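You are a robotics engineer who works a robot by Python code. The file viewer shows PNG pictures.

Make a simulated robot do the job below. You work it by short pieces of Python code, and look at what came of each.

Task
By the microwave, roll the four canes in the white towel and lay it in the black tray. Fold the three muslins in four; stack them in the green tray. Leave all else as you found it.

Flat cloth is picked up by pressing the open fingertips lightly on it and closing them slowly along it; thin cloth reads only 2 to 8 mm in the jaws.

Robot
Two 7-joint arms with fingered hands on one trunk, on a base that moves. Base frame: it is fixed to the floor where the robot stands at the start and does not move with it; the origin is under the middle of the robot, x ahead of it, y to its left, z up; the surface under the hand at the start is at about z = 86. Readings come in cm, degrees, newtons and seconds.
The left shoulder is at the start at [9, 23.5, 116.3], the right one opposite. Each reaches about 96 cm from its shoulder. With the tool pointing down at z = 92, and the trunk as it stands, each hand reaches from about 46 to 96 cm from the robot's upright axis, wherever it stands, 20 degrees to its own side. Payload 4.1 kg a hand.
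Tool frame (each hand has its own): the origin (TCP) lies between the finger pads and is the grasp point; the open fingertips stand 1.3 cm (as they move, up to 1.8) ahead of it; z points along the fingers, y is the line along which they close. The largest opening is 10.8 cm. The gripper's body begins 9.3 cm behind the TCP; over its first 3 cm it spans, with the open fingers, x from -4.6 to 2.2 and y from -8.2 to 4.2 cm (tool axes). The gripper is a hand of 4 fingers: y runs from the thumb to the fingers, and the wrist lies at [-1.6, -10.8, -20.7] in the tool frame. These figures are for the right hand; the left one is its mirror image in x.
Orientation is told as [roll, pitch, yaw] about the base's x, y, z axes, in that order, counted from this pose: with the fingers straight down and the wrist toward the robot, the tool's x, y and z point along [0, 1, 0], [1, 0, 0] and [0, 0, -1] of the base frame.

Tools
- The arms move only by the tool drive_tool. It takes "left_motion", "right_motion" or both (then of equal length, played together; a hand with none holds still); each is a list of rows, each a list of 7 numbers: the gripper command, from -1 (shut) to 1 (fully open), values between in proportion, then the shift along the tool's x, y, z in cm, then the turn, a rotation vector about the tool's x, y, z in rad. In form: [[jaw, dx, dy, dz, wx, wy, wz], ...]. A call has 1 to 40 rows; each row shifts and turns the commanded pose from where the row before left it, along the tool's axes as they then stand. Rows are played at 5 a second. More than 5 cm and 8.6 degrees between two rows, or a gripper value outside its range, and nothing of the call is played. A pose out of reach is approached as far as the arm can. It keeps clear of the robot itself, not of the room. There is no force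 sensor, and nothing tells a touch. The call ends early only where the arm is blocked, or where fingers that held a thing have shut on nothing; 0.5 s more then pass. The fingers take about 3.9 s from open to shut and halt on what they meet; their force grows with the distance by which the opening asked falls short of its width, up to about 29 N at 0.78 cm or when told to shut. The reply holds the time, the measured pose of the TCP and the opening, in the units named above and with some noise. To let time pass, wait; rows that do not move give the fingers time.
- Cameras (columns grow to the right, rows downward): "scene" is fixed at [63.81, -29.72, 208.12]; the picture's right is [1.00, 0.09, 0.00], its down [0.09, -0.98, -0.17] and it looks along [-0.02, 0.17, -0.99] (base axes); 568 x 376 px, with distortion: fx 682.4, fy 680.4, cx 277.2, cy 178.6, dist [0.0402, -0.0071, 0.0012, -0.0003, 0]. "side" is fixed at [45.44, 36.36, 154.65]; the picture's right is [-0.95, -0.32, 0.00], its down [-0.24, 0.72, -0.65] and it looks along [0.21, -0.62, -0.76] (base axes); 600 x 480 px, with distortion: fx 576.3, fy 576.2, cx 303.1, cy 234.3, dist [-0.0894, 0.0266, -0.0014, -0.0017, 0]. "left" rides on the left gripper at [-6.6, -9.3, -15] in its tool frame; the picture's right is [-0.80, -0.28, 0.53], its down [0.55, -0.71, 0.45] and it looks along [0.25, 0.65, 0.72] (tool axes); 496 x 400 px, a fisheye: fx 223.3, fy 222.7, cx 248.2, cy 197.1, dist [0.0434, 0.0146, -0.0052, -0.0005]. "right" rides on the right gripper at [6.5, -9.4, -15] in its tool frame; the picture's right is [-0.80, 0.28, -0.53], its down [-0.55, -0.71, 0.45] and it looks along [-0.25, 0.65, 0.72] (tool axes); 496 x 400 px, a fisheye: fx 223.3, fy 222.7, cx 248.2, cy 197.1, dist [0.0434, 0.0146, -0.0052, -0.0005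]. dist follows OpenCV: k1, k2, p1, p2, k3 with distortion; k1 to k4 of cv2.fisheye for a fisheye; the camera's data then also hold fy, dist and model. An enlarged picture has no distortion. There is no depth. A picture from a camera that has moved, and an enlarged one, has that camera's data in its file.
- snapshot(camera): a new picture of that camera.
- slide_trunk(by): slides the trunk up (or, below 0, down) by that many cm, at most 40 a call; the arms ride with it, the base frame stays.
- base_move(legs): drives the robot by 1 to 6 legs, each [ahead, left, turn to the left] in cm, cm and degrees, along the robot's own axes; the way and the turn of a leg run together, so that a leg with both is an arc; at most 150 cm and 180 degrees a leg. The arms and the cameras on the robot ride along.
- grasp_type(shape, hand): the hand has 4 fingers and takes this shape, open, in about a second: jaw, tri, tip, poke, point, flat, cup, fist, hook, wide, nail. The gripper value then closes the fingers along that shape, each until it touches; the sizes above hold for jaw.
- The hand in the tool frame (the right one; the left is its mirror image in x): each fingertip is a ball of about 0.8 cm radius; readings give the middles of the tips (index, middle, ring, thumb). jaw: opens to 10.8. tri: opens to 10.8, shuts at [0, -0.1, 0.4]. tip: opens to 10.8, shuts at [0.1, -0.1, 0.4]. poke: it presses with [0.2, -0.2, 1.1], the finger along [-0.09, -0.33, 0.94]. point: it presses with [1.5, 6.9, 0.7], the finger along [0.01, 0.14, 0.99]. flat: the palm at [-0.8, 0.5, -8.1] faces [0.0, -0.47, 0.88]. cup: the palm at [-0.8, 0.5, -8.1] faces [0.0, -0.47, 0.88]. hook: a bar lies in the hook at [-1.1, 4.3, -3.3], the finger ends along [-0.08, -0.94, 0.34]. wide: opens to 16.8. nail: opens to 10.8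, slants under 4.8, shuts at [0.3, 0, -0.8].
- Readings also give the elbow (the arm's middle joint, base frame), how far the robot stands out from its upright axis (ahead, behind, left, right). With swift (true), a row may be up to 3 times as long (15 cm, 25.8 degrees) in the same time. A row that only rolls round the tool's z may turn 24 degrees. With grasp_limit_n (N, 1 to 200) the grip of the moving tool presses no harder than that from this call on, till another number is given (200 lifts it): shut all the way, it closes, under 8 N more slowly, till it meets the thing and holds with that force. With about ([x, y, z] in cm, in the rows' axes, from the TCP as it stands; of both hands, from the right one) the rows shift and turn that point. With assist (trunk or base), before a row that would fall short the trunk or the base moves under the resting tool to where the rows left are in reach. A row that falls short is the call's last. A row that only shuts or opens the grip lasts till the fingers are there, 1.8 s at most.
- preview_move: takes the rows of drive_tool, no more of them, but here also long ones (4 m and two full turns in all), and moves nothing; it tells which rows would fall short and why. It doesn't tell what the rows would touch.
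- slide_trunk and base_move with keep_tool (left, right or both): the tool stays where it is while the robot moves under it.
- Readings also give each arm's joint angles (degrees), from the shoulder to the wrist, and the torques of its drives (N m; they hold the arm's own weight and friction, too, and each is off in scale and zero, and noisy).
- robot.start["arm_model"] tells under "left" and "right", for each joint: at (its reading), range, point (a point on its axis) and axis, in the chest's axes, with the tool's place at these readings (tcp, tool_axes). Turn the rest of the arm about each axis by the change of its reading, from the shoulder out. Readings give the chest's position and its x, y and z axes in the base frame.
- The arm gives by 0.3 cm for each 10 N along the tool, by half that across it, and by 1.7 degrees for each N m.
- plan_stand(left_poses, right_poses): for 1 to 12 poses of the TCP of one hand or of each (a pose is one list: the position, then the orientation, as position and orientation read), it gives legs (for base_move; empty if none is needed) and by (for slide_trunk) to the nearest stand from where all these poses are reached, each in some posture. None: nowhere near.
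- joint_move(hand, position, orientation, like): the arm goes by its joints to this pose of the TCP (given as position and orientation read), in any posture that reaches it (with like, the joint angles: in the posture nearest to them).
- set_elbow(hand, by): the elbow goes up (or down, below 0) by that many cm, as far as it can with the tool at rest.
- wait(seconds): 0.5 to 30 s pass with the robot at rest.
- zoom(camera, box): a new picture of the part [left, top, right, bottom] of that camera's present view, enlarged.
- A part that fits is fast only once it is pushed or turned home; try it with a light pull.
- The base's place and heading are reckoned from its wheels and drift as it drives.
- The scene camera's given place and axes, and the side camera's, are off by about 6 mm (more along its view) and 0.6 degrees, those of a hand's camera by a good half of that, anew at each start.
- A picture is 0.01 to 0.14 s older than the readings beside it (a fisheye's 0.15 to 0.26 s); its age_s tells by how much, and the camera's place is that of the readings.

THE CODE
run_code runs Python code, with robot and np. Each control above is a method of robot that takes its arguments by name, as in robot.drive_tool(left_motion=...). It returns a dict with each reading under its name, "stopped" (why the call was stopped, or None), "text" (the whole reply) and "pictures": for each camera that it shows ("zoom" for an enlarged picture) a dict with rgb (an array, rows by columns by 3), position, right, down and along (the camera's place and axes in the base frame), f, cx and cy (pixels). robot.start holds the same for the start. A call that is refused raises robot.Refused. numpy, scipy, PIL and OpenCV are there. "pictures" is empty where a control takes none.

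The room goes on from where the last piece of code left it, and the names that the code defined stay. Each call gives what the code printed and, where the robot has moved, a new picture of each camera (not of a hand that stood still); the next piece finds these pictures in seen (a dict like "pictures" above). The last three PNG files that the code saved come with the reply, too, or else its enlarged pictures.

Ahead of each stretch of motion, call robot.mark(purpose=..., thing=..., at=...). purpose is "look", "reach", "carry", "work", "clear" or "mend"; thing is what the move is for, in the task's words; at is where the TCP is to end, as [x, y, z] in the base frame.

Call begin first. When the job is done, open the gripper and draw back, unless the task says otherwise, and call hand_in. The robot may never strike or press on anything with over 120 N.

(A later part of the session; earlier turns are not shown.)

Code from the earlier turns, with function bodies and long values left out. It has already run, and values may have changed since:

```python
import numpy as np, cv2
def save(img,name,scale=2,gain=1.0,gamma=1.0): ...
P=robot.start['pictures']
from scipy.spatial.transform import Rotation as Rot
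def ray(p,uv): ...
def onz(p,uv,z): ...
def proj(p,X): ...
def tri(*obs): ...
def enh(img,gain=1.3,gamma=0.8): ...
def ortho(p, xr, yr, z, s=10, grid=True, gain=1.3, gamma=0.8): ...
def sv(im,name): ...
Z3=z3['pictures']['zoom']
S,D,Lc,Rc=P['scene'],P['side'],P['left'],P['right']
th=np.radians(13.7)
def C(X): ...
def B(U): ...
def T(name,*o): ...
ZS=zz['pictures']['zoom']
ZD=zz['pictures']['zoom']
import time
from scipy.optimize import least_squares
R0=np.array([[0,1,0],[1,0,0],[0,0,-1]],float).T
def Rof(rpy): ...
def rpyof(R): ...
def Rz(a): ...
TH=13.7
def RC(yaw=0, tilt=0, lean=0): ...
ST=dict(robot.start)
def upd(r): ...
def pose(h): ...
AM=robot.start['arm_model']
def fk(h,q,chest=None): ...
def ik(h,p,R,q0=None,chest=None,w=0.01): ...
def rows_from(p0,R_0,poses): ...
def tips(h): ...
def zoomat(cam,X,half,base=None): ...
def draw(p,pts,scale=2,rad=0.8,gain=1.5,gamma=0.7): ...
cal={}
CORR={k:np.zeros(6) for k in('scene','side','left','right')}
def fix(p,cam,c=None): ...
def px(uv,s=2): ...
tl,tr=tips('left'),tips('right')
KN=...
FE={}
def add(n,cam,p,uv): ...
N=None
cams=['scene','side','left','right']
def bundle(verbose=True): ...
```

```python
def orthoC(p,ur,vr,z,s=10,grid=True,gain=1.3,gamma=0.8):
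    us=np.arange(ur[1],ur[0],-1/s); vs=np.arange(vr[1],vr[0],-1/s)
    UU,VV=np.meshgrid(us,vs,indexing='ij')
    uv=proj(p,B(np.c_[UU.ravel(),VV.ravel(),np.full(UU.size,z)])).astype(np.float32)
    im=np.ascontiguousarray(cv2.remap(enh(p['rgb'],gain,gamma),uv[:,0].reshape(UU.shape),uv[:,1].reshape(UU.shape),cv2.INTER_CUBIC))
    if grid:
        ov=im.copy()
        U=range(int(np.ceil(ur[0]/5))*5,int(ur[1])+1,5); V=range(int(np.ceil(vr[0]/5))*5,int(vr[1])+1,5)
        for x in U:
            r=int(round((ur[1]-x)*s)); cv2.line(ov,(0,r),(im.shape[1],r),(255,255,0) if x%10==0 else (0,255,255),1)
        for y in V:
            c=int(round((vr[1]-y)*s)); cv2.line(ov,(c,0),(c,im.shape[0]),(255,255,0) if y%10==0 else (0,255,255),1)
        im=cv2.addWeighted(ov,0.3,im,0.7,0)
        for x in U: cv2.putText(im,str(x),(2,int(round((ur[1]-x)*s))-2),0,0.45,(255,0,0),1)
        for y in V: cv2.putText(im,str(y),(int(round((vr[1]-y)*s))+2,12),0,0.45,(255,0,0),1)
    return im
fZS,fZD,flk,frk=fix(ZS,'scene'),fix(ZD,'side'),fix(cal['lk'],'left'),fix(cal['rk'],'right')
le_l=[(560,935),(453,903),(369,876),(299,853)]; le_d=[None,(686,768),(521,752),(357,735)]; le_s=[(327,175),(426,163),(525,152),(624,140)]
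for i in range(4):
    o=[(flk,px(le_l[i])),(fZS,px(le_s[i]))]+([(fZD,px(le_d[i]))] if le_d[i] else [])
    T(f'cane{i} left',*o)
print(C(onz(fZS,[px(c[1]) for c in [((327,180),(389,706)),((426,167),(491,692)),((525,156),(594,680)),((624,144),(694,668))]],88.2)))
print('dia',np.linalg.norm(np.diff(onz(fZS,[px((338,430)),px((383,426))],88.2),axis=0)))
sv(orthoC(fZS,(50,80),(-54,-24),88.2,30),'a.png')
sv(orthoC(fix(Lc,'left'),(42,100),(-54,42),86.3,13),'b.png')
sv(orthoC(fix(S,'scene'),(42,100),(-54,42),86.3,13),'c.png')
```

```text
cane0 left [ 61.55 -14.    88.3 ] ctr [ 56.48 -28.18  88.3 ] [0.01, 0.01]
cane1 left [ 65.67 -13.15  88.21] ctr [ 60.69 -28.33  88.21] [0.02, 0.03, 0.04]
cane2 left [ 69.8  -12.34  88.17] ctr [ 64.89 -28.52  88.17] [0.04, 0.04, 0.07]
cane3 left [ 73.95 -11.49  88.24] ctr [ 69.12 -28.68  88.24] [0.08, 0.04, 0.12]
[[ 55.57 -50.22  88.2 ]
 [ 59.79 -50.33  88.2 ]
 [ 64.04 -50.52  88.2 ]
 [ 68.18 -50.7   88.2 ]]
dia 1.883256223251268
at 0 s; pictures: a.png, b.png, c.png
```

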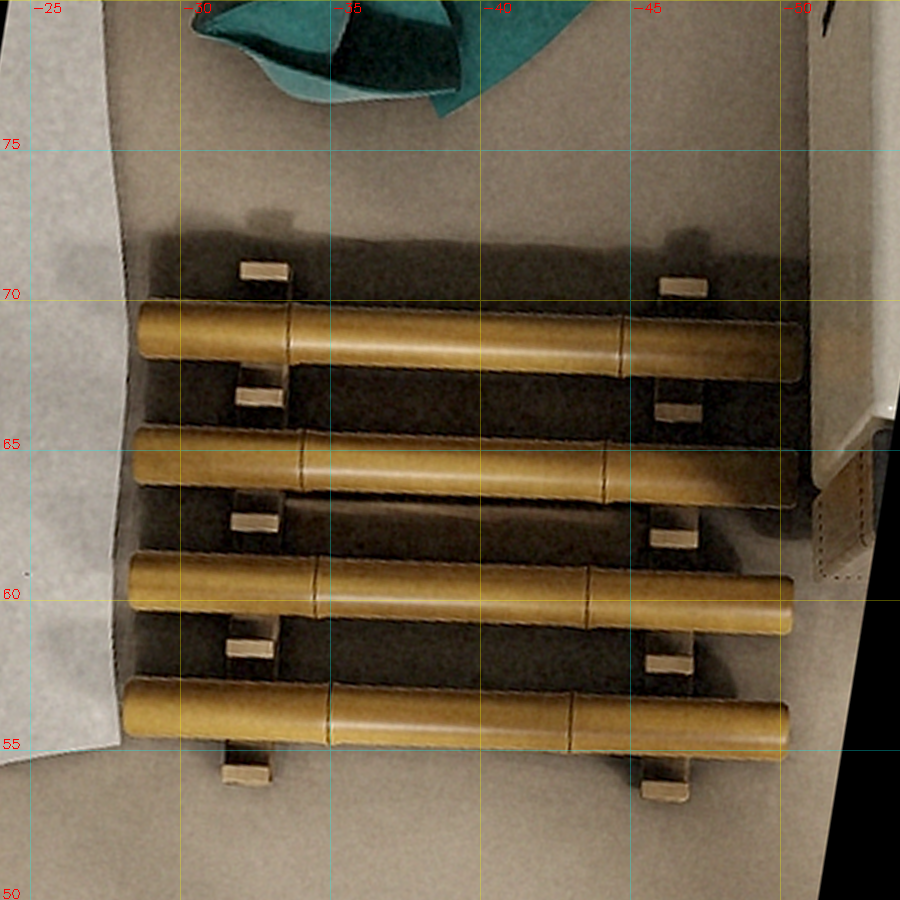

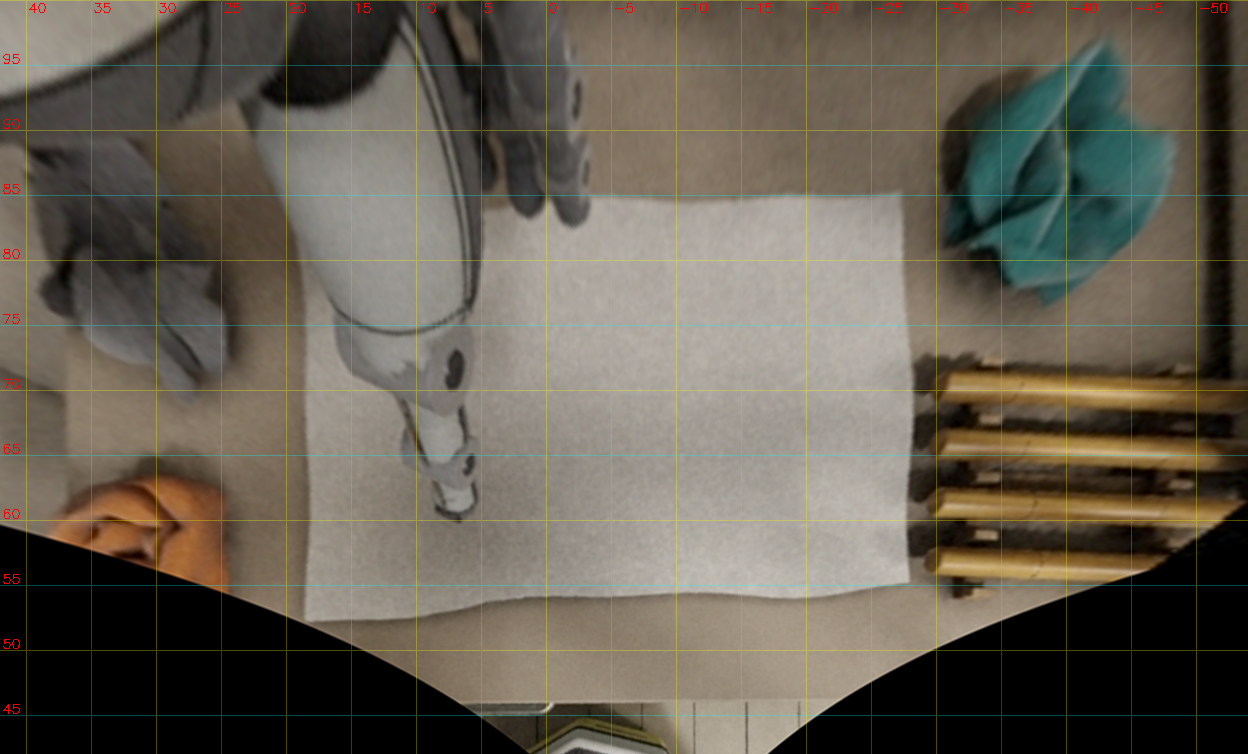

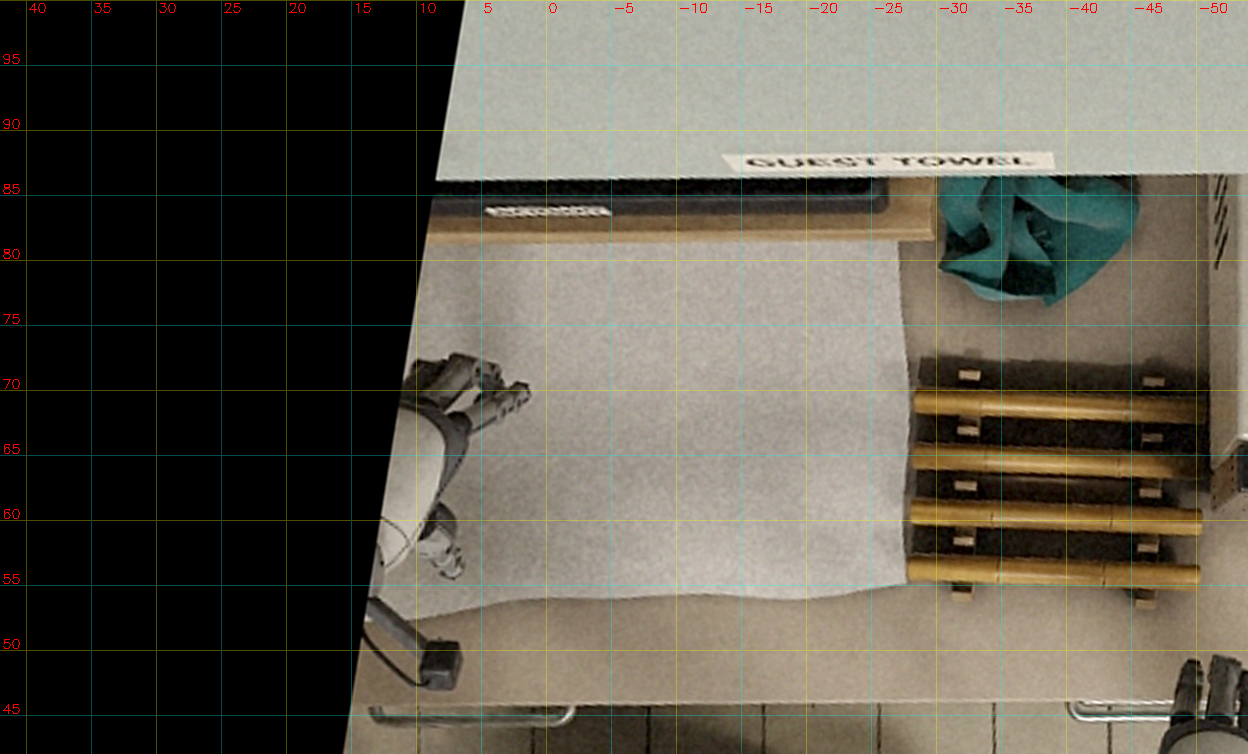

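```python
from scipy.interpolate import PchipInterpolator
def par_of(p,R):
    M=R0.T@Rz(-TH)@R   # = Rz(-yaw) Rx(-tilt) Ry(lean) in tool axes
    a=Rot.from_matrix(M).as_euler('ZXY',degrees=True)
    c,s=np.cos(th),np.sin(th)
    return np.array([c*p[0]+s*p[1],-s*p[0]+c*p[1],p[2],-a[0],-a[1],a[2]])
def pose_of(k): return B(k[:3]),RC(k[3],k[4],k[5])
def J(gap,full=10.8): return float(np.clip(2*gap/full-1,-1,1))
CUR={h:np.r_[par_of(*pose(h)),1.0] for h in('left','right')}
print(CUR)
def traj(h,keys,start=None):
    # keys: (nrows,[u,v,z,yaw,tilt,lean,jaw]); None keeps the value
    K=[np.array(CUR[h] if start is None else start,float)];t=[0]
    for n,k in keys:
        k=list(k)+[None]*(7-len(k))
        K.append(np.array([a if b is None else b for a,b in zip(K[-1],k)],float)); t.append(t[-1]+n)
    K=np.array(K);t=np.array(t,float)
    tt=np.r_[-0.6,t,t[-1]+0.6]; KK=np.vstack([K[0],K,K[-1]])
    ts=np.arange(1,t[-1]+1)
    out=PchipInterpolator(tt,KK)(ts); out[:,6]=np.interp(ts,t,K[:,6])
    return out
def rows_of(h,tr,start=None):
    p,R=pose_of(CUR[h] if start is None else start)
    return rows_from(p,R,[(np.clip(k[6],-1,1),*pose_of(k)) for k in tr])
def chk(rows):
    a=np.array(rows); return np.linalg.norm(a[:,1:4],axis=1).max().round(2),np.degrees(np.linalg.norm(a[:,4:],axis=1).max()).round(2)
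def armpts(h):
    _,_,pts=fk(h,ST[h+'_joint angles']); return pts
def report(r=None):
    for h in('left','right'):
        m=par_of(*pose(h)); print(h,m.round(1),'err',(m-CUR[h][:6]).round(2),'gap',ST[h+'_finger_gap'],'elbow',C(ST[h+'_elbow']).round(0),'q',ST[h+'_joint angles'])
LAST={}
def go(left=None,right=None,dry=False,quiet=False,raw=False,**kw):
    tr={h:(np.array(k) if raw else traj(h,k)) for h,k in(('left',left),('right',right)) if k is not None}
    n=max(len(t) for t in tr.values())
    for h in tr: tr[h]=np.vstack([tr[h]]+[tr[h][-1:]]*(n-len(tr[h])))
    rows={h:rows_of(h,tr[h]) for h in tr}
    lim=(15,25.8) if kw.get('swift') else (5,8.6)
    for h in rows:
        c=chk(rows[h])
        if dry: print(h,n,'rows, max step',c)
        elif c[0]>lim[0] or c[1]>lim[1]: raise Exception(f'step too long {h} {c}')
    if dry:
        print(robot.preview_move(**{h+'_motion':rows[h][:40] for h in rows})['text']); return tr
    for i in range(0,n,40):
        t0=time.time()
        r=upd(robot.drive_tool(**{h+'_motion':rows[h][i:i+40] for h in rows},**kw))
        for h in tr: CUR[h]=tr[h][min(i+40,n)-1].copy()
        LAST['r']=r
        if not quiet: print('t',r['time'],'wall',round(time.time()-t0,1),'stopped',r['stopped'])
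        if r['stopped']: print(r['text']); report(); raise Exception('stopped')
    if not quiet: report()
    return r
def resync(h):
    CUR[h][:6]=par_of(*pose(h))
def mark(purpose,thing,at): robot.mark(purpose=purpose,thing=thing,at=[round(float(x),1) for x in B(at[:3])])
def simarm(h,tr,every=3):
    q=np.array(ST[h+'_joint angles'])
    for i,k in enumerate(tr):
        if i%every and i!=len(tr)-1: continue
        q,e=ik(h,*pose_of(k),q0=q); _,_,pts=fk(h,q)
        print(i,k[:6].round(0),'e',round(e,2),'wrist',C(pts[5]).round(0),'elbow',C(pts[3]).round(0),q.round(0))
# wrist housing extent
pts=armpts('left'); a=np.array(AM['left']['axis'][5]); d=ray(fix(D,'side'),(305,269))[0]; o=fix(D,'side')['position']
s=np.linalg.lstsq(np.c_[a,-d],o-pts[5],rcond=None); print('cap along j6 axis',s[0],s[1])
CU=[56.16,60.37,64.60,68.80]
tr=go(right=[(8,[CU[0]-0.15,-36,94,-2.4,-10,0,J(5)]),(5,[None,None,88.6,None,None,None,J(2.9)]),(3,[None,-35.5,93]),(14,[66.4,-4.8,92,88.5]),(4,[None,None,87.85])],dry=True)
simarm('right',tr['right'])
tr=go(left=[(13,[62,17,104,-85,0,0,1])],dry=True); simarm('left',tr['left'])
```

```text
{'left': array([ 6.21781776e+01, -1.35470691e+00,  1.02000000e+02, -1.37000000e+01,
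       -1.00000000e-01,  7.95138670e-16,  1.00000000e+00]), 'right': array([ 4.30148521e+01, -4.84253002e+01,  1.00250000e+02, -1.37000000e+01,
       -1.00000000e-01,  7.95138670e-16,  1.00000000e+00])}
cap along j6 axis [-3.93126433 37.24427388] [0.00010391]
right 34 rows, max step (np.float64(3.45), np.float64(9.67))
every row is in reach
right fingertips at the last pose, as now bent (base frame): [[63.4, 16.7, 86.5], [65.3, 17.2, 86.5], [67.0, 17.7, 86.9], [67.5, 5.4, 88.8]]
0 [ 44. -48. 100. -13.  -1.   0.] e 0.0 wrist [ 33. -47. 121.] elbow [  9. -60. 100.] [  25.   60.   -3.  136.   56. -102.   47.]
3 [ 50. -42.  98.  -8.  -5.   0.] e 0.0 wrist [ 40. -43. 120.] elbow [ 17. -57.  99.] [  37.   52.  -17.  129.   53. -104.   46.]
6 [ 55. -37.  95.  -3. -10.   0.] e 0.0 wrist [ 48. -38. 117.] elbow [ 23. -53.  99.] [  45.   44.  -27.  118.   51. -103.   44.]
9 [ 56. -36.  91.  -2. -10.   0.] e 0.0 wrist [ 49. -37. 114.] elbow [ 23. -52.  97.] [  43.   42.  -30.  116.   47. -100.   42.]
12 [ 56. -36.  89.  -2. -10.   0.] e 0.0 wrist [ 49. -37. 111.] elbow [ 22. -52.  96.] [ 40.  42. -31. 115.  45. -97.  42.]
15 [ 56. -36.  93.  -2. -10.   0.] e 0.0 wrist [ 49. -37. 115.] elbow [ 24. -52.  98.] [  44.   42.  -29.  117.   49. -102.   43.]
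18 [ 57. -31.  93.   8. -10.   0.] e 0.0 wrist [ 50. -34. 115.] elbow [ 26. -50.  98.] [ 47.  39. -32. 115.  51. -99.  37.]
21 [ 60. -23.  93.  33. -10.   0.] e 0.0 wrist [ 55. -28. 115.] elbow [ 31. -46.  99.] [ 54.  32. -36. 108.  58. -94.  18.]
24 [ 63. -13.  93.  62. -10.   0.] e 0.0 wrist [ 61. -20. 115.] elbow [ 36. -39. 101.] [ 62.  22. -40.  93.  68. -91.  -8.]
27 [ 66.  -6.  92.  83. -10.   0.] e 0.0 wrist [ 67. -14. 115.] elbow [ 39. -32. 104.] [ 70.  12. -42.  76.  75. -90. -31.]
30 [ 66.  -5.  91.  88. -10.   0.] e 0.0 wrist [ 68. -12. 114.] elbow [ 40. -30. 105.] [ 72.  10. -43.  71.  76. -90. -37.]
33 [ 66.  -5.  88.  88. -10.   0.] e 0.0 wrist [ 68. -12. 110.] elbow [ 39. -30. 103.] [ 69.   9. -44.  70.  75. -87. -39.]
left 13 rows, max step (np.float64(2.13), np.float64(8.21))
every row is in reach
left fingertips at the last pose, as now bent (base frame): [[57.2, 25.2, 103.7], [59.0, 25.7, 103.7], [60.7, 26.3, 104.1], [54.8, 37.3, 103.8]]
0 [ 62.  -1. 102. -15.  -0.   0.] e 0.0 wrist [ 52.   3. 123.] elbow [ 49.  36. 113.] [ 69.  54. -55. 129.  54. -95.  80.]
3 [ 62.   3. 102. -30.  -0.   0.] e 0.0 wrist [ 54.  10. 123.] elbow [ 46.  42. 114.] [ 64.  63. -49. 130.  60. -83.  62.]
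6 [ 62.   9. 103. -53.  -0.   0.] e 0.0 wrist [ 57.  19. 124.] elbow [ 41.  48. 115.] [ 56.  74. -39. 128.  80. -69.  27.]
9 [ 62.  15. 104. -75.  -0.   0.] e 0.0 wrist [ 61.  25. 124.] elbow [ 39.  50. 115.] [ 50.  77. -29. 119. 103. -71. -10.]
12 [ 62.  17. 104. -85.   0.   0.] e 0.0 wrist [ 63.  28. 125.] elbow [ 39.  50. 115.] [ 49.  78. -26. 114. 111. -76. -24.]
at 0 s; pictures: scene, side
```

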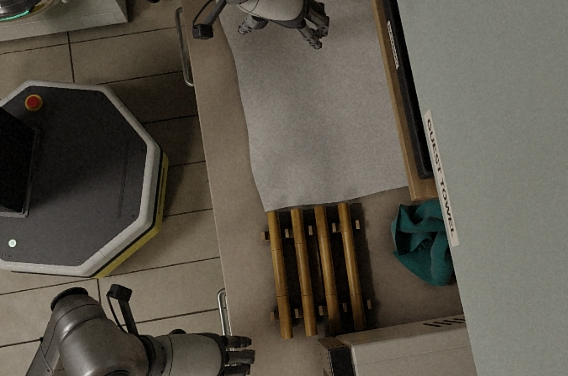

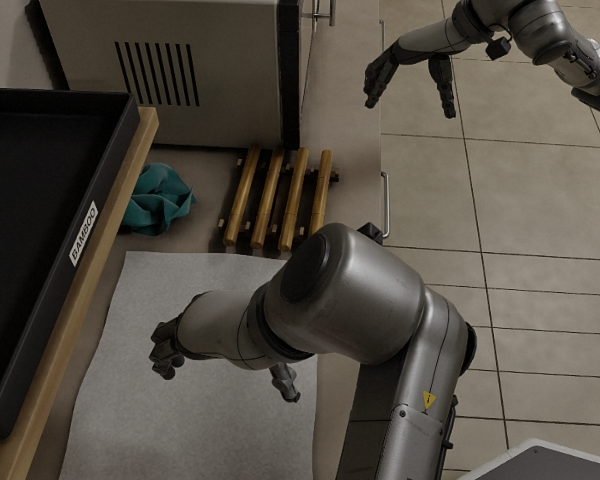

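```python
a=robot.zoom(camera='scene',box=[0,0,180,120])['pictures']['zoom']; save(a['rgb'],'a.png',1.6,1.3,0.8)
b=robot.zoom(camera='left',box=[100,300,330,400])['pictures']['zoom']; save(b['rgb'],'b.png',2,1.3,0.8)
print(b['f'],b['cx'],b['cy'])
```

```text
316.0 334.8 -60.5
at 0 s; pictures: a.png, b.png
```

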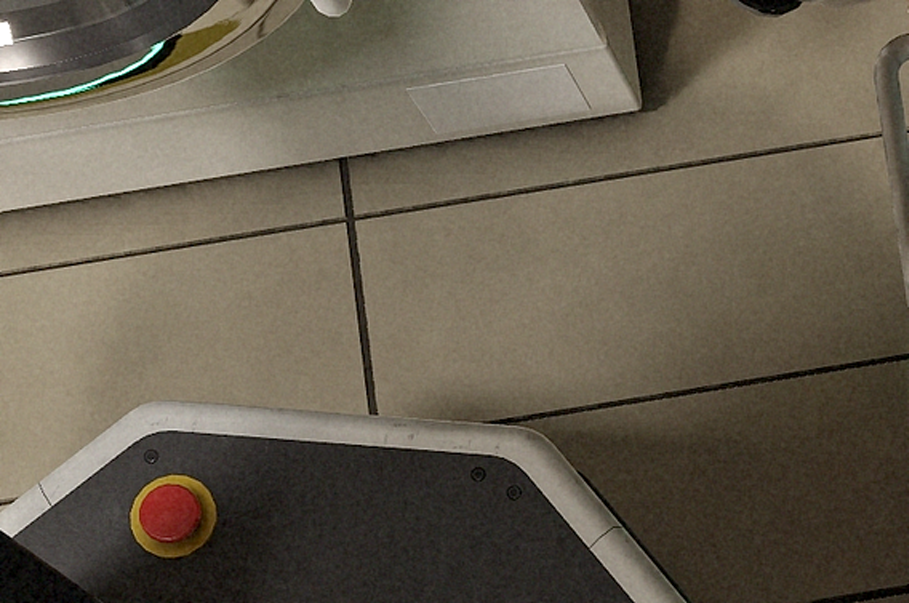

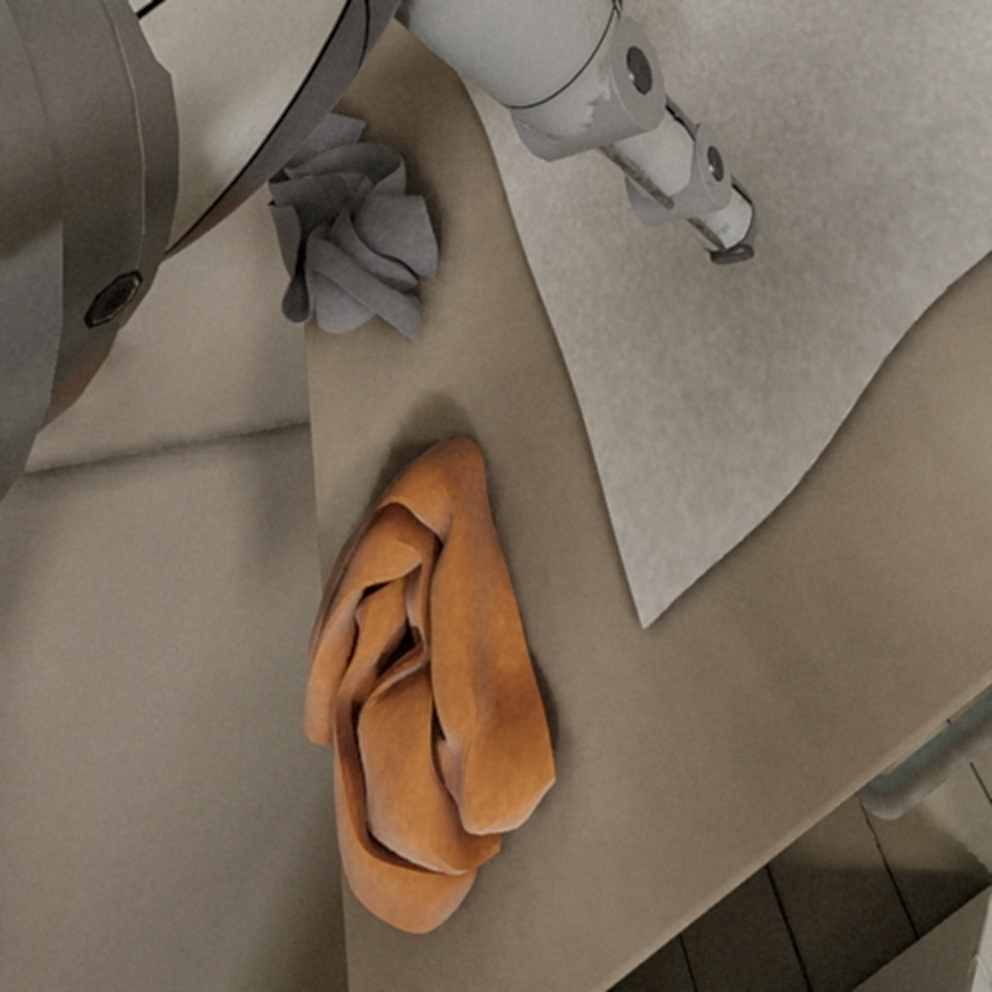

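```python
mark('reach','canes',[CU[0]-0.15,-36,88.6])
r=go(right=[(9,[CU[0]-0.15,-36,93.5,-2.4,-10,0,J(4.5)]),(5,[None,None,88.65,None,None,None,J(2.9)])],
     left=[(14,[62,17,104,-85,0,0,J(6)])])
print(ST['right_fingertips'],C(tips('right')))
def snap(cam): return robot.snapshot(camera=cam)['pictures'][cam]
def zoomC(cam,U,half,base=None):
    b=base if base is not None else (P[cam] if cam in('scene','side') else snap(cam))
    return fix(zoomat(cam,B(U),half,fix(b,cam)),cam)
z=zoomC('right',[56,-36,88],60); sv(draw(z,tips('right')),'a.png')
```

```text
t 4.0 wall 6.5 stopped None
left [ 6.18e+01  1.71e+01  1.04e+02 -8.49e+01  2.00e-01 -1.00e-01] err [-0.15  0.1   0.05  0.1   0.2  -0.1 ] gap 6.0 elbow [ 38.  51. 117.] q [53.0, 81.5, -32.3, 114.4, 114.0, -71.6, -25.7]
right [ 56.2 -35.8  89.8  -2.6  -8.   -0.5] err [ 0.18  0.17  1.17 -0.2   2.   -0.5 ] gap 3.0 elbow [ 22. -54.  98.] q [42.6, 46.1, -34.9, 117.4, 46.3, -93.4, 45.8]
[[0.86, 2.32, 0.52], [-1.01, 2.26, 0.4], [-2.66, 2.25, 0.01], [-0.21, -2.39, 0.29]] [[ 58.45 -35.07  88.97]
 [ 58.33 -36.94  89.12]
 [ 58.3  -38.59  89.52]
 [ 53.78 -35.93  89.87]]
at 4 s; pictures: scene, right, left, side, a.png
```

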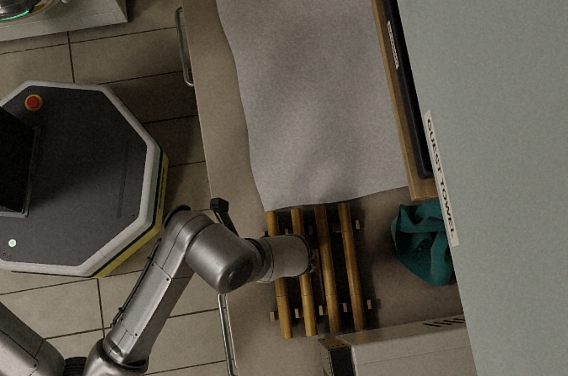

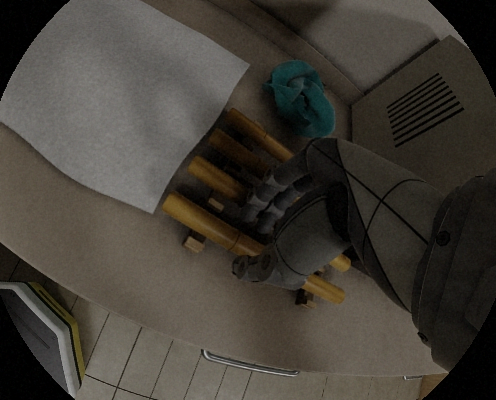

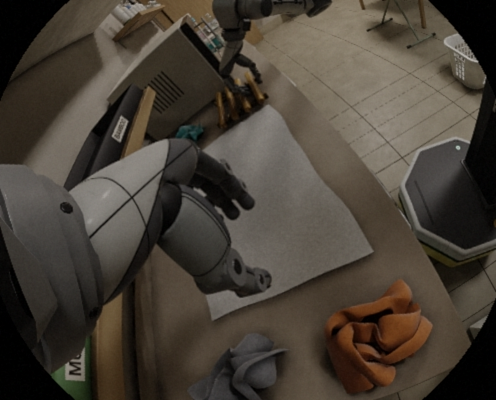

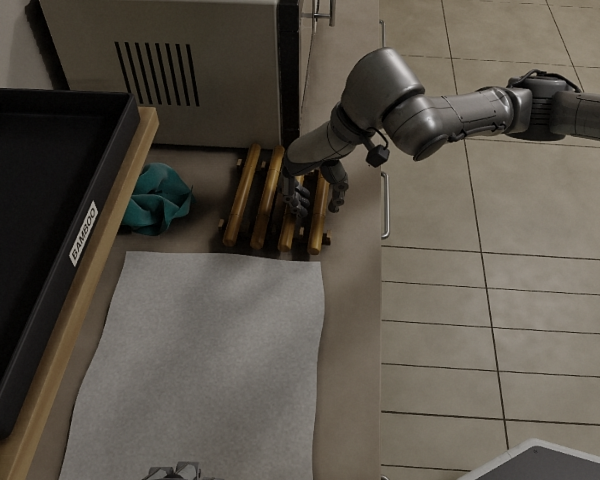

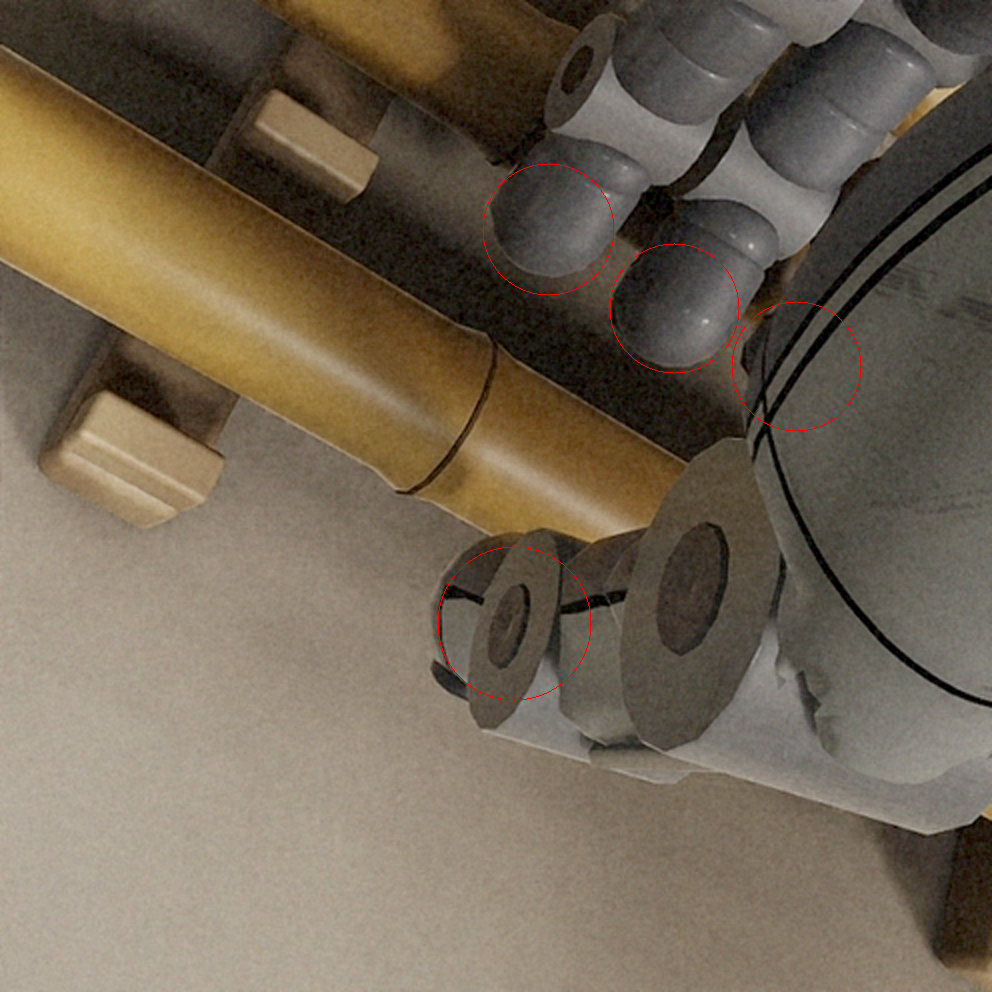

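```python
z=zoomC('side',[58,-36,92],45); sv(draw(z,tips('right'),gain=2.0),'a.png')
z=zoomC('left',[58,-36,92],30); sv(draw(z,tips('right'),gain=2.0),'b.png')
print(ST['right_joint torques'])
```

```text
[6.34, 5.39, 0.46, -0.68, 1.5, -1.04, 0.1]
at 4 s; pictures: a.png, b.png
```

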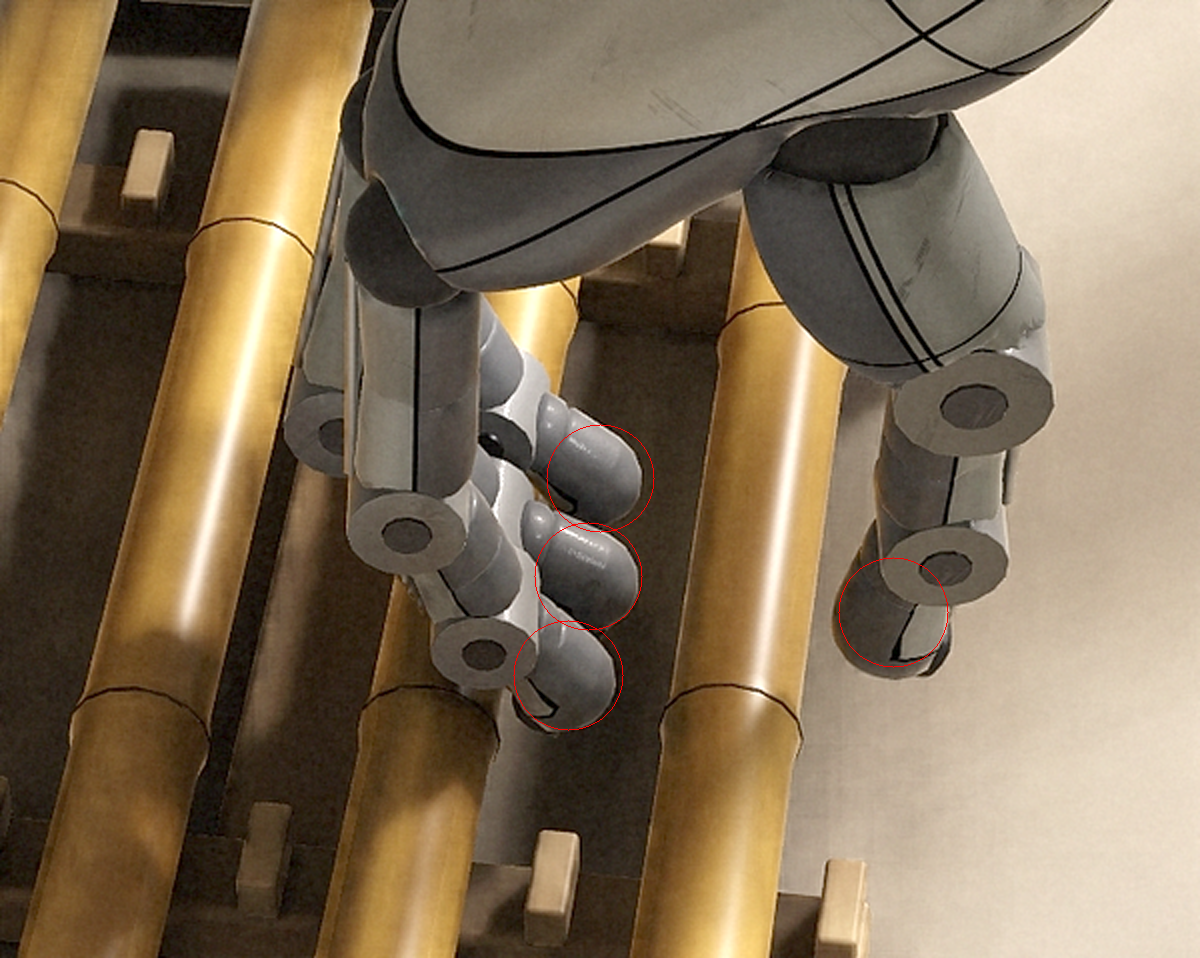

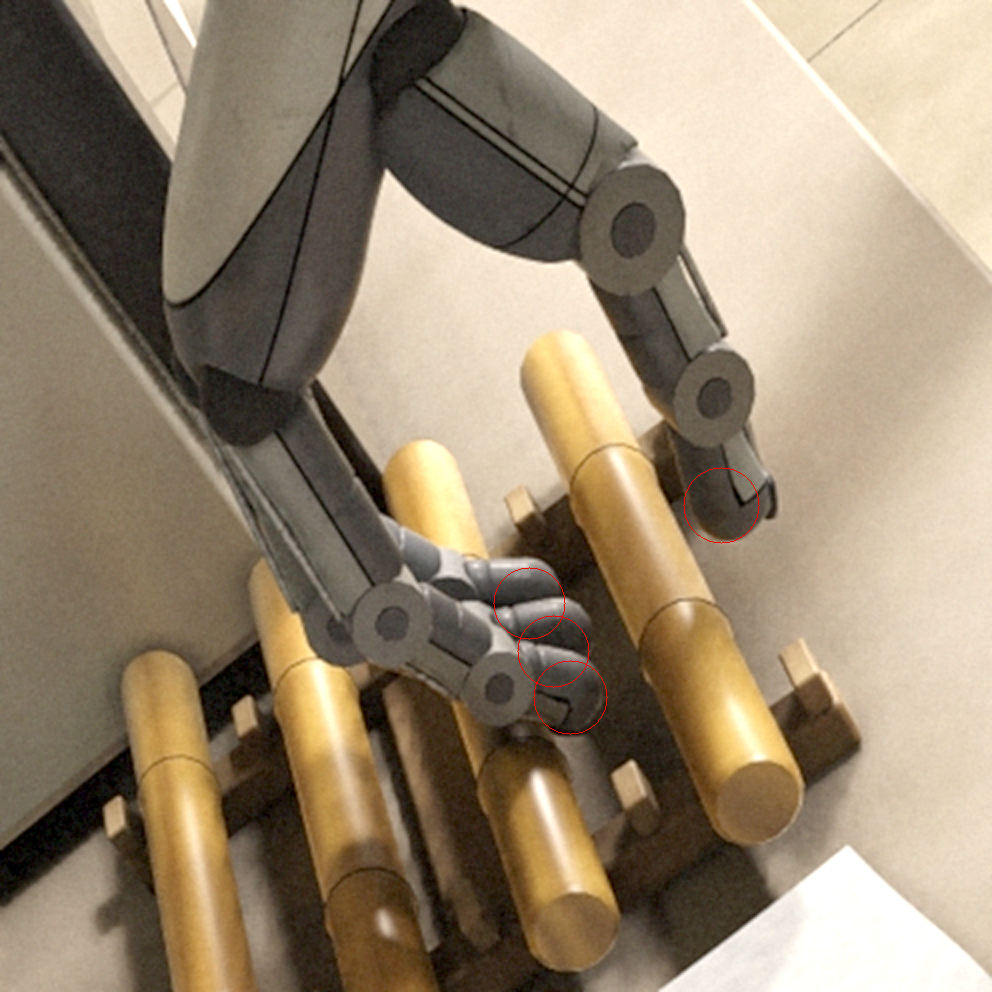

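```python
zs=zoomC('side',[58,-36,92],45); zl=zoomC('left',[58,-36,92],30)
p,R=pose('right')
JN={}
for n,a,b in [('iDIP',(484,655),(498,690)),('iPIP',(406,535),(392,623)),('mDIP',(490,442),(452,585)),('mPIP',(335,435),(337,635)),('tIP',(945,568),(714,397)),('tMCP',(974,405),(632,230)),('iMCP',(405,250),(245,405))]:
    X,e=tri((zs,px(a)),(zl,px(b))); JN[n]=R.T@(X-p); print(n,JN[n].round(2),e,C(X))
for i,u in enumerate([(758,803),(575,930)]): print(C(onz(zl,px(u),88.2)))
```

```text
iDIP [ 2.18  3.08 -1.34] [0.02, 0.02] [ 59.52 -33.79  90.7 ]
iPIP [ 2.36  3.72 -4.  ] [0.06, 0.06] [ 60.54 -33.62  93.24]
mDIP [-1.28  3.17 -2.14] [0.22, 0.22] [ 59.58 -37.24  91.51]
mPIP [ 0.08  5.19 -3.69] [0.04, 0.04] [ 61.84 -35.97  92.75]
tIP [ 1.21 -3.6  -2.13] [0.09, 0.09] [ 52.98 -34.45  92.42]
tMCP [ 1.51 -4.33 -5.69] [0.05, 0.05] [ 52.77 -34.11  96.04]
iMCP [ 1.53  3.1  -8.68] [0.05, 0.05] [ 60.54 -34.42  97.97]
[[ 56.08 -28.33  88.2 ]]
[[ 60.47 -28.57  88.2 ]]
at 4 s; pictures: 030_zoom.png, 032_zoom.png
```

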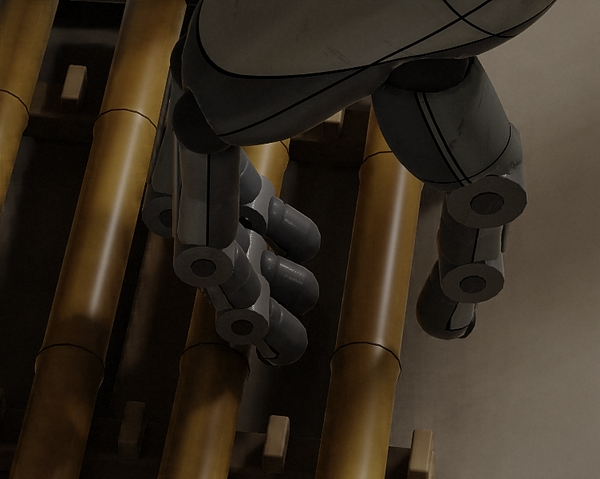

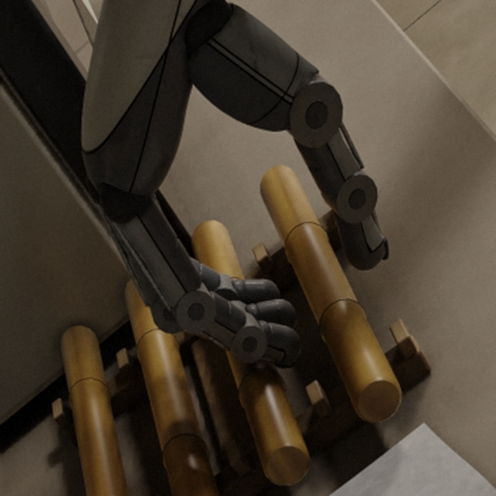

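```python
z=zoomC('scene',[62,-39,88],85); sv(orthoC(z,(50,80),(-54,-24),88.2,30),'a.png')
```

```text
at 4 s; pictures: a.png
```

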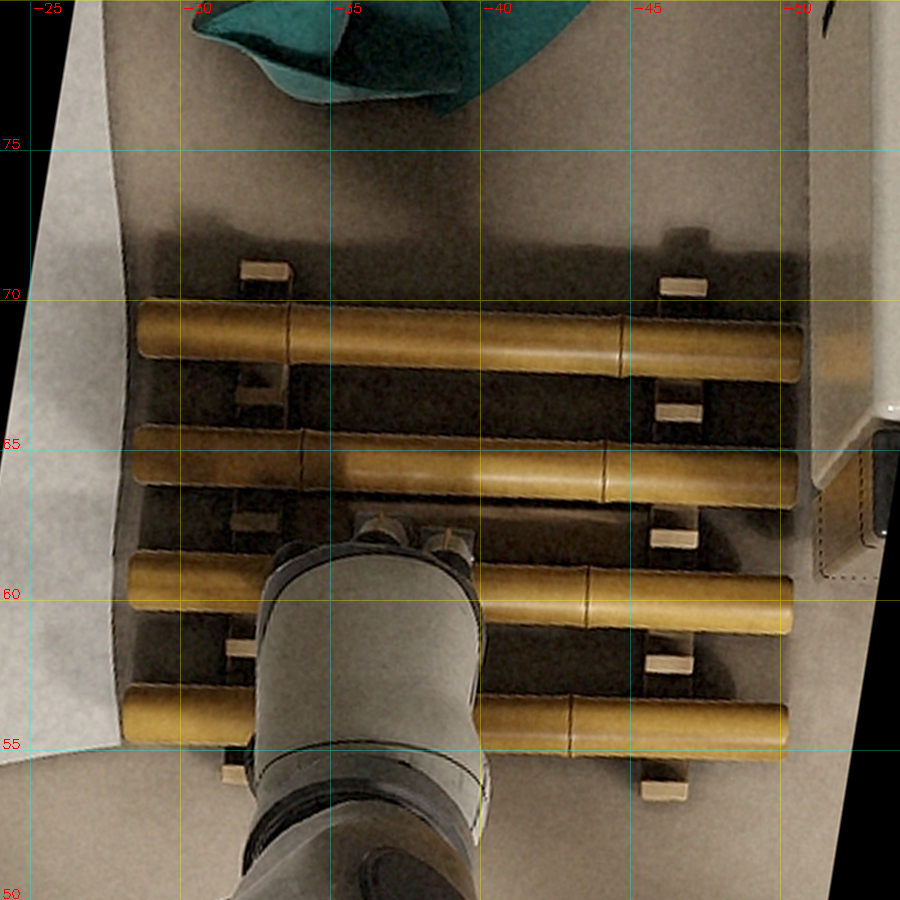

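```python
mark('reach','canes',[55.85,-36,88.55])
r=go(right=[(2,[55.7,-36,90.0,-2,0,0]),(4,[55.6,None,88.55,None,12]),(4,[55.85,None,None,None,None,None,-1])],grasp_limit_n=12)
print(ST['right_fingertips'],C(tips('right')))
z=zoomC('side',[58,-36,92],45); sv(draw(z,tips('right'),gain=2.0),'a.png')
```

```text
t 8.2 wall 7.4 stopped None
left [ 6.20e+01  1.70e+01  1.04e+02 -8.49e+01  1.00e-01 -2.00e-01] err [-0.02  0.01  0.03  0.1   0.1  -0.2 ] gap 6.0 elbow [ 38.  51. 117.] q [52.9, 81.7, -32.1, 114.6, 114.2, -71.6, -25.7]
right [ 55.8 -35.9  88.6  -1.9  12.    0. ] err [-0.04  0.07  0.04  0.1  -0.    0.  ] gap 1.9 elbow [ 14. -54.  93.] q [28.7, 47.1, -33.8, 126.4, 24.0, -76.7, 47.3]
[[0.87, 1.5, 0.38], [-1.05, 1.64, 0.39], [-2.72, 1.61, -0.01], [-0.04, -1.61, 0.24]] [[ 57.38 -35.11  88.53]
 [ 57.46 -37.04  88.55]
 [ 57.29 -38.7   88.93]
 [ 54.28 -35.92  88.02]]
at 8 s; pictures: scene, right, side, a.png
```

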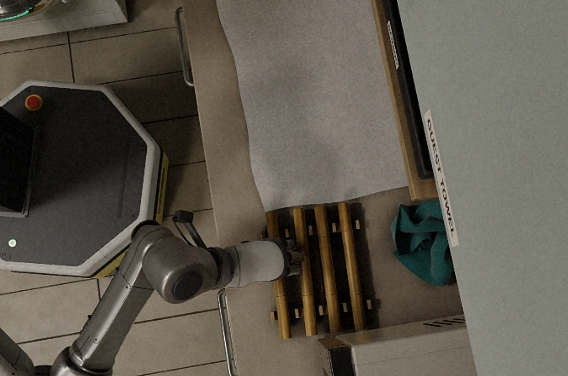

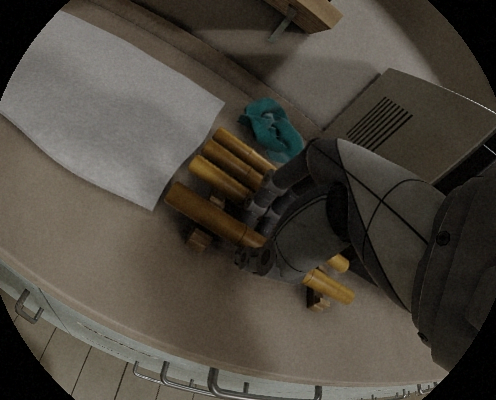

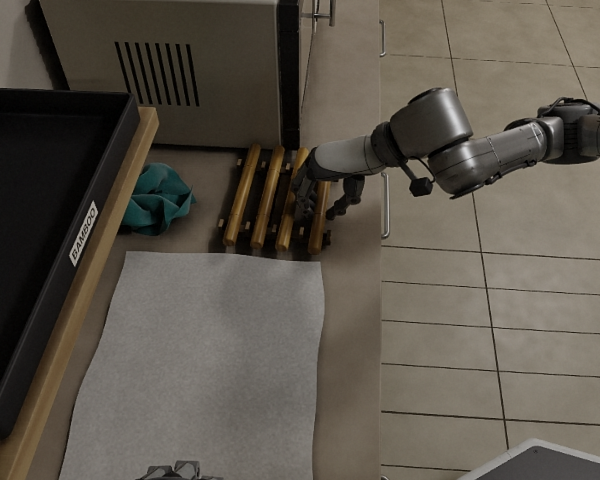

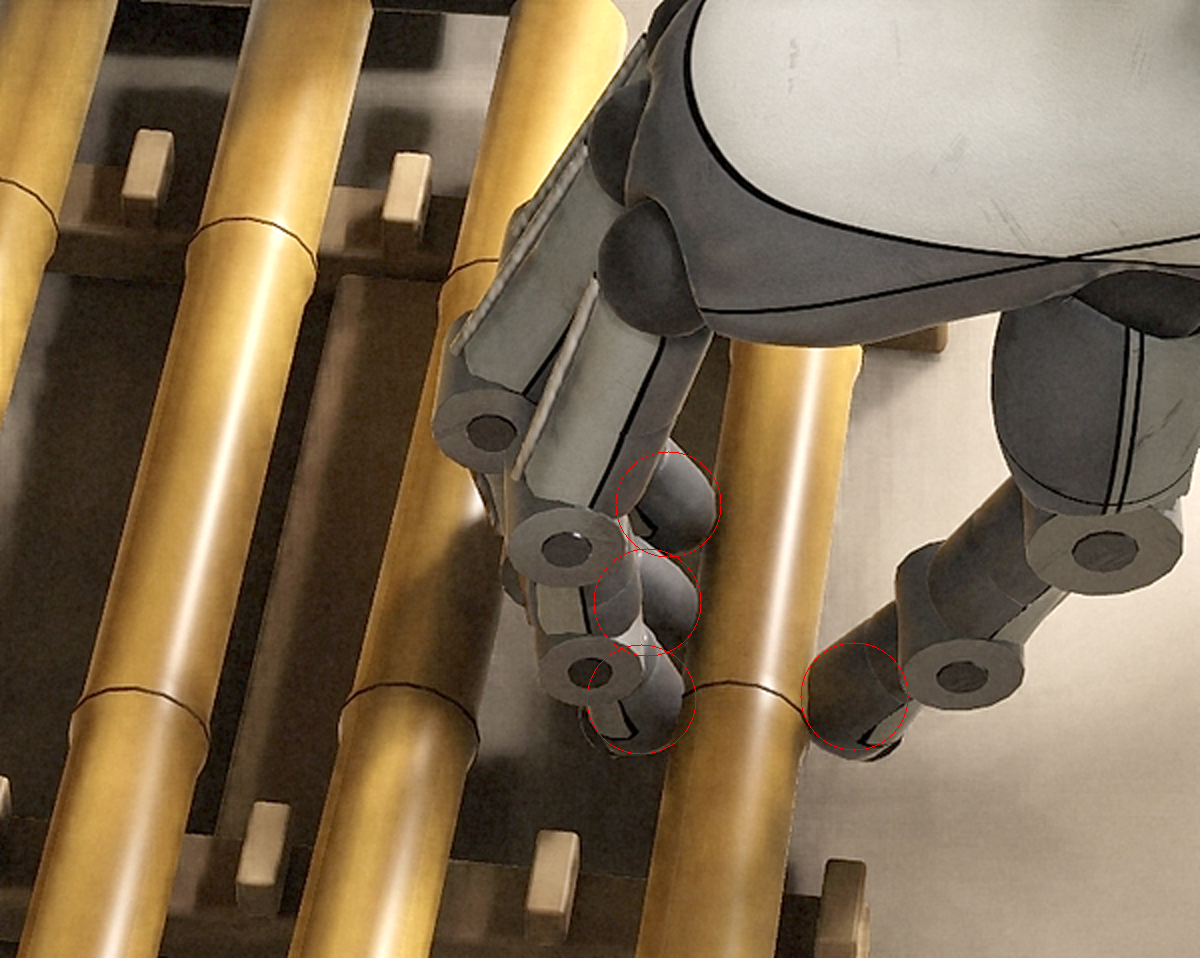

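```python
mark('carry','canes',[66.2,-4.8,87.9])
r=go(right=[(3,[None,-35.6,92.5]),(15,[66.2,-5.2,91.5,92,4]),(4,[None,-4.8,88.0])])
print(ST['right_fingertips'],C(tips('right')))
z=zoomC('side',[69,-5,88],190); sv(draw(z,tips('right'),gain=1.6),'a.png')
z=zoomC('left',[69,-5,88],75); sv(draw(z,tips('right'),gain=1.6),'b.png')
```

```text
Traceback (most recent call last):
  File "code19", line 3, in <module>
    r=go(right=[(3,[None,-35.6,92.5]),(15,[66.2,-5.2,91.5,92,4]),(4,[None,-4.8,88.0])])
  File "code12", line 43, in go
    elif c[0]>lim[0] or c[1]>lim[1]: raise Exception(f'step too long {h} {c}')
                                     ^^^^^^^^^^^^^^^^^^^^^^^^^^^^^^^^^^^^^^^^^
Exception: step too long right (np.float64(3.12), np.float64(9.42))
at 8 s; pictures: none, as the robot has not moved
```

```python
mark('carry','canes',[66.2,-4.8,87.9])
r=go(right=[(3,[None,-35.6,92.5]),(17,[66.2,-5.2,91.5,92,4]),(4,[None,-4.8,88.0])])
print(ST['right_fingertips'],C(tips('right')))
z=zoomC('side',[69,-5,88],190); sv(draw(z,tips('right'),gain=1.6),'a.png')
z=zoomC('left',[69,-5,88],75); sv(draw(z,tips('right'),gain=1.6),'b.png')
```

```text
t 14.2 wall 10.2 stopped None
left [ 62.   17.1 104.  -84.9   0.2  -0.2] err [-0.    0.07  0.02  0.1   0.2  -0.2 ] gap 6.0 elbow [ 38.  51. 118.] q [52.9, 81.8, -32.1, 114.8, 114.1, -71.5, -25.4]
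right [66.1 -4.7 88.1 91.9  3.9  0.1] err [-0.07  0.09  0.12 -0.1  -0.1   0.1 ] gap 1.87 elbow [ 38. -34. 104.] q [68.8, 16.6, -47.8, 73.1, 91.8, -76.3, -46.3]
[[0.81, 1.56, 0.5], [-1.05, 1.64, 0.39], [-2.72, 1.61, -0.01], [-0.04, -1.61, 0.24]] [[65.26 -3.14 87.73]
 [67.12 -3.01 87.84]
 [68.79 -3.01 88.23]
 [66.22 -6.29 87.77]]
at 14 s; pictures: scene, right, side, a.png, b.png
```

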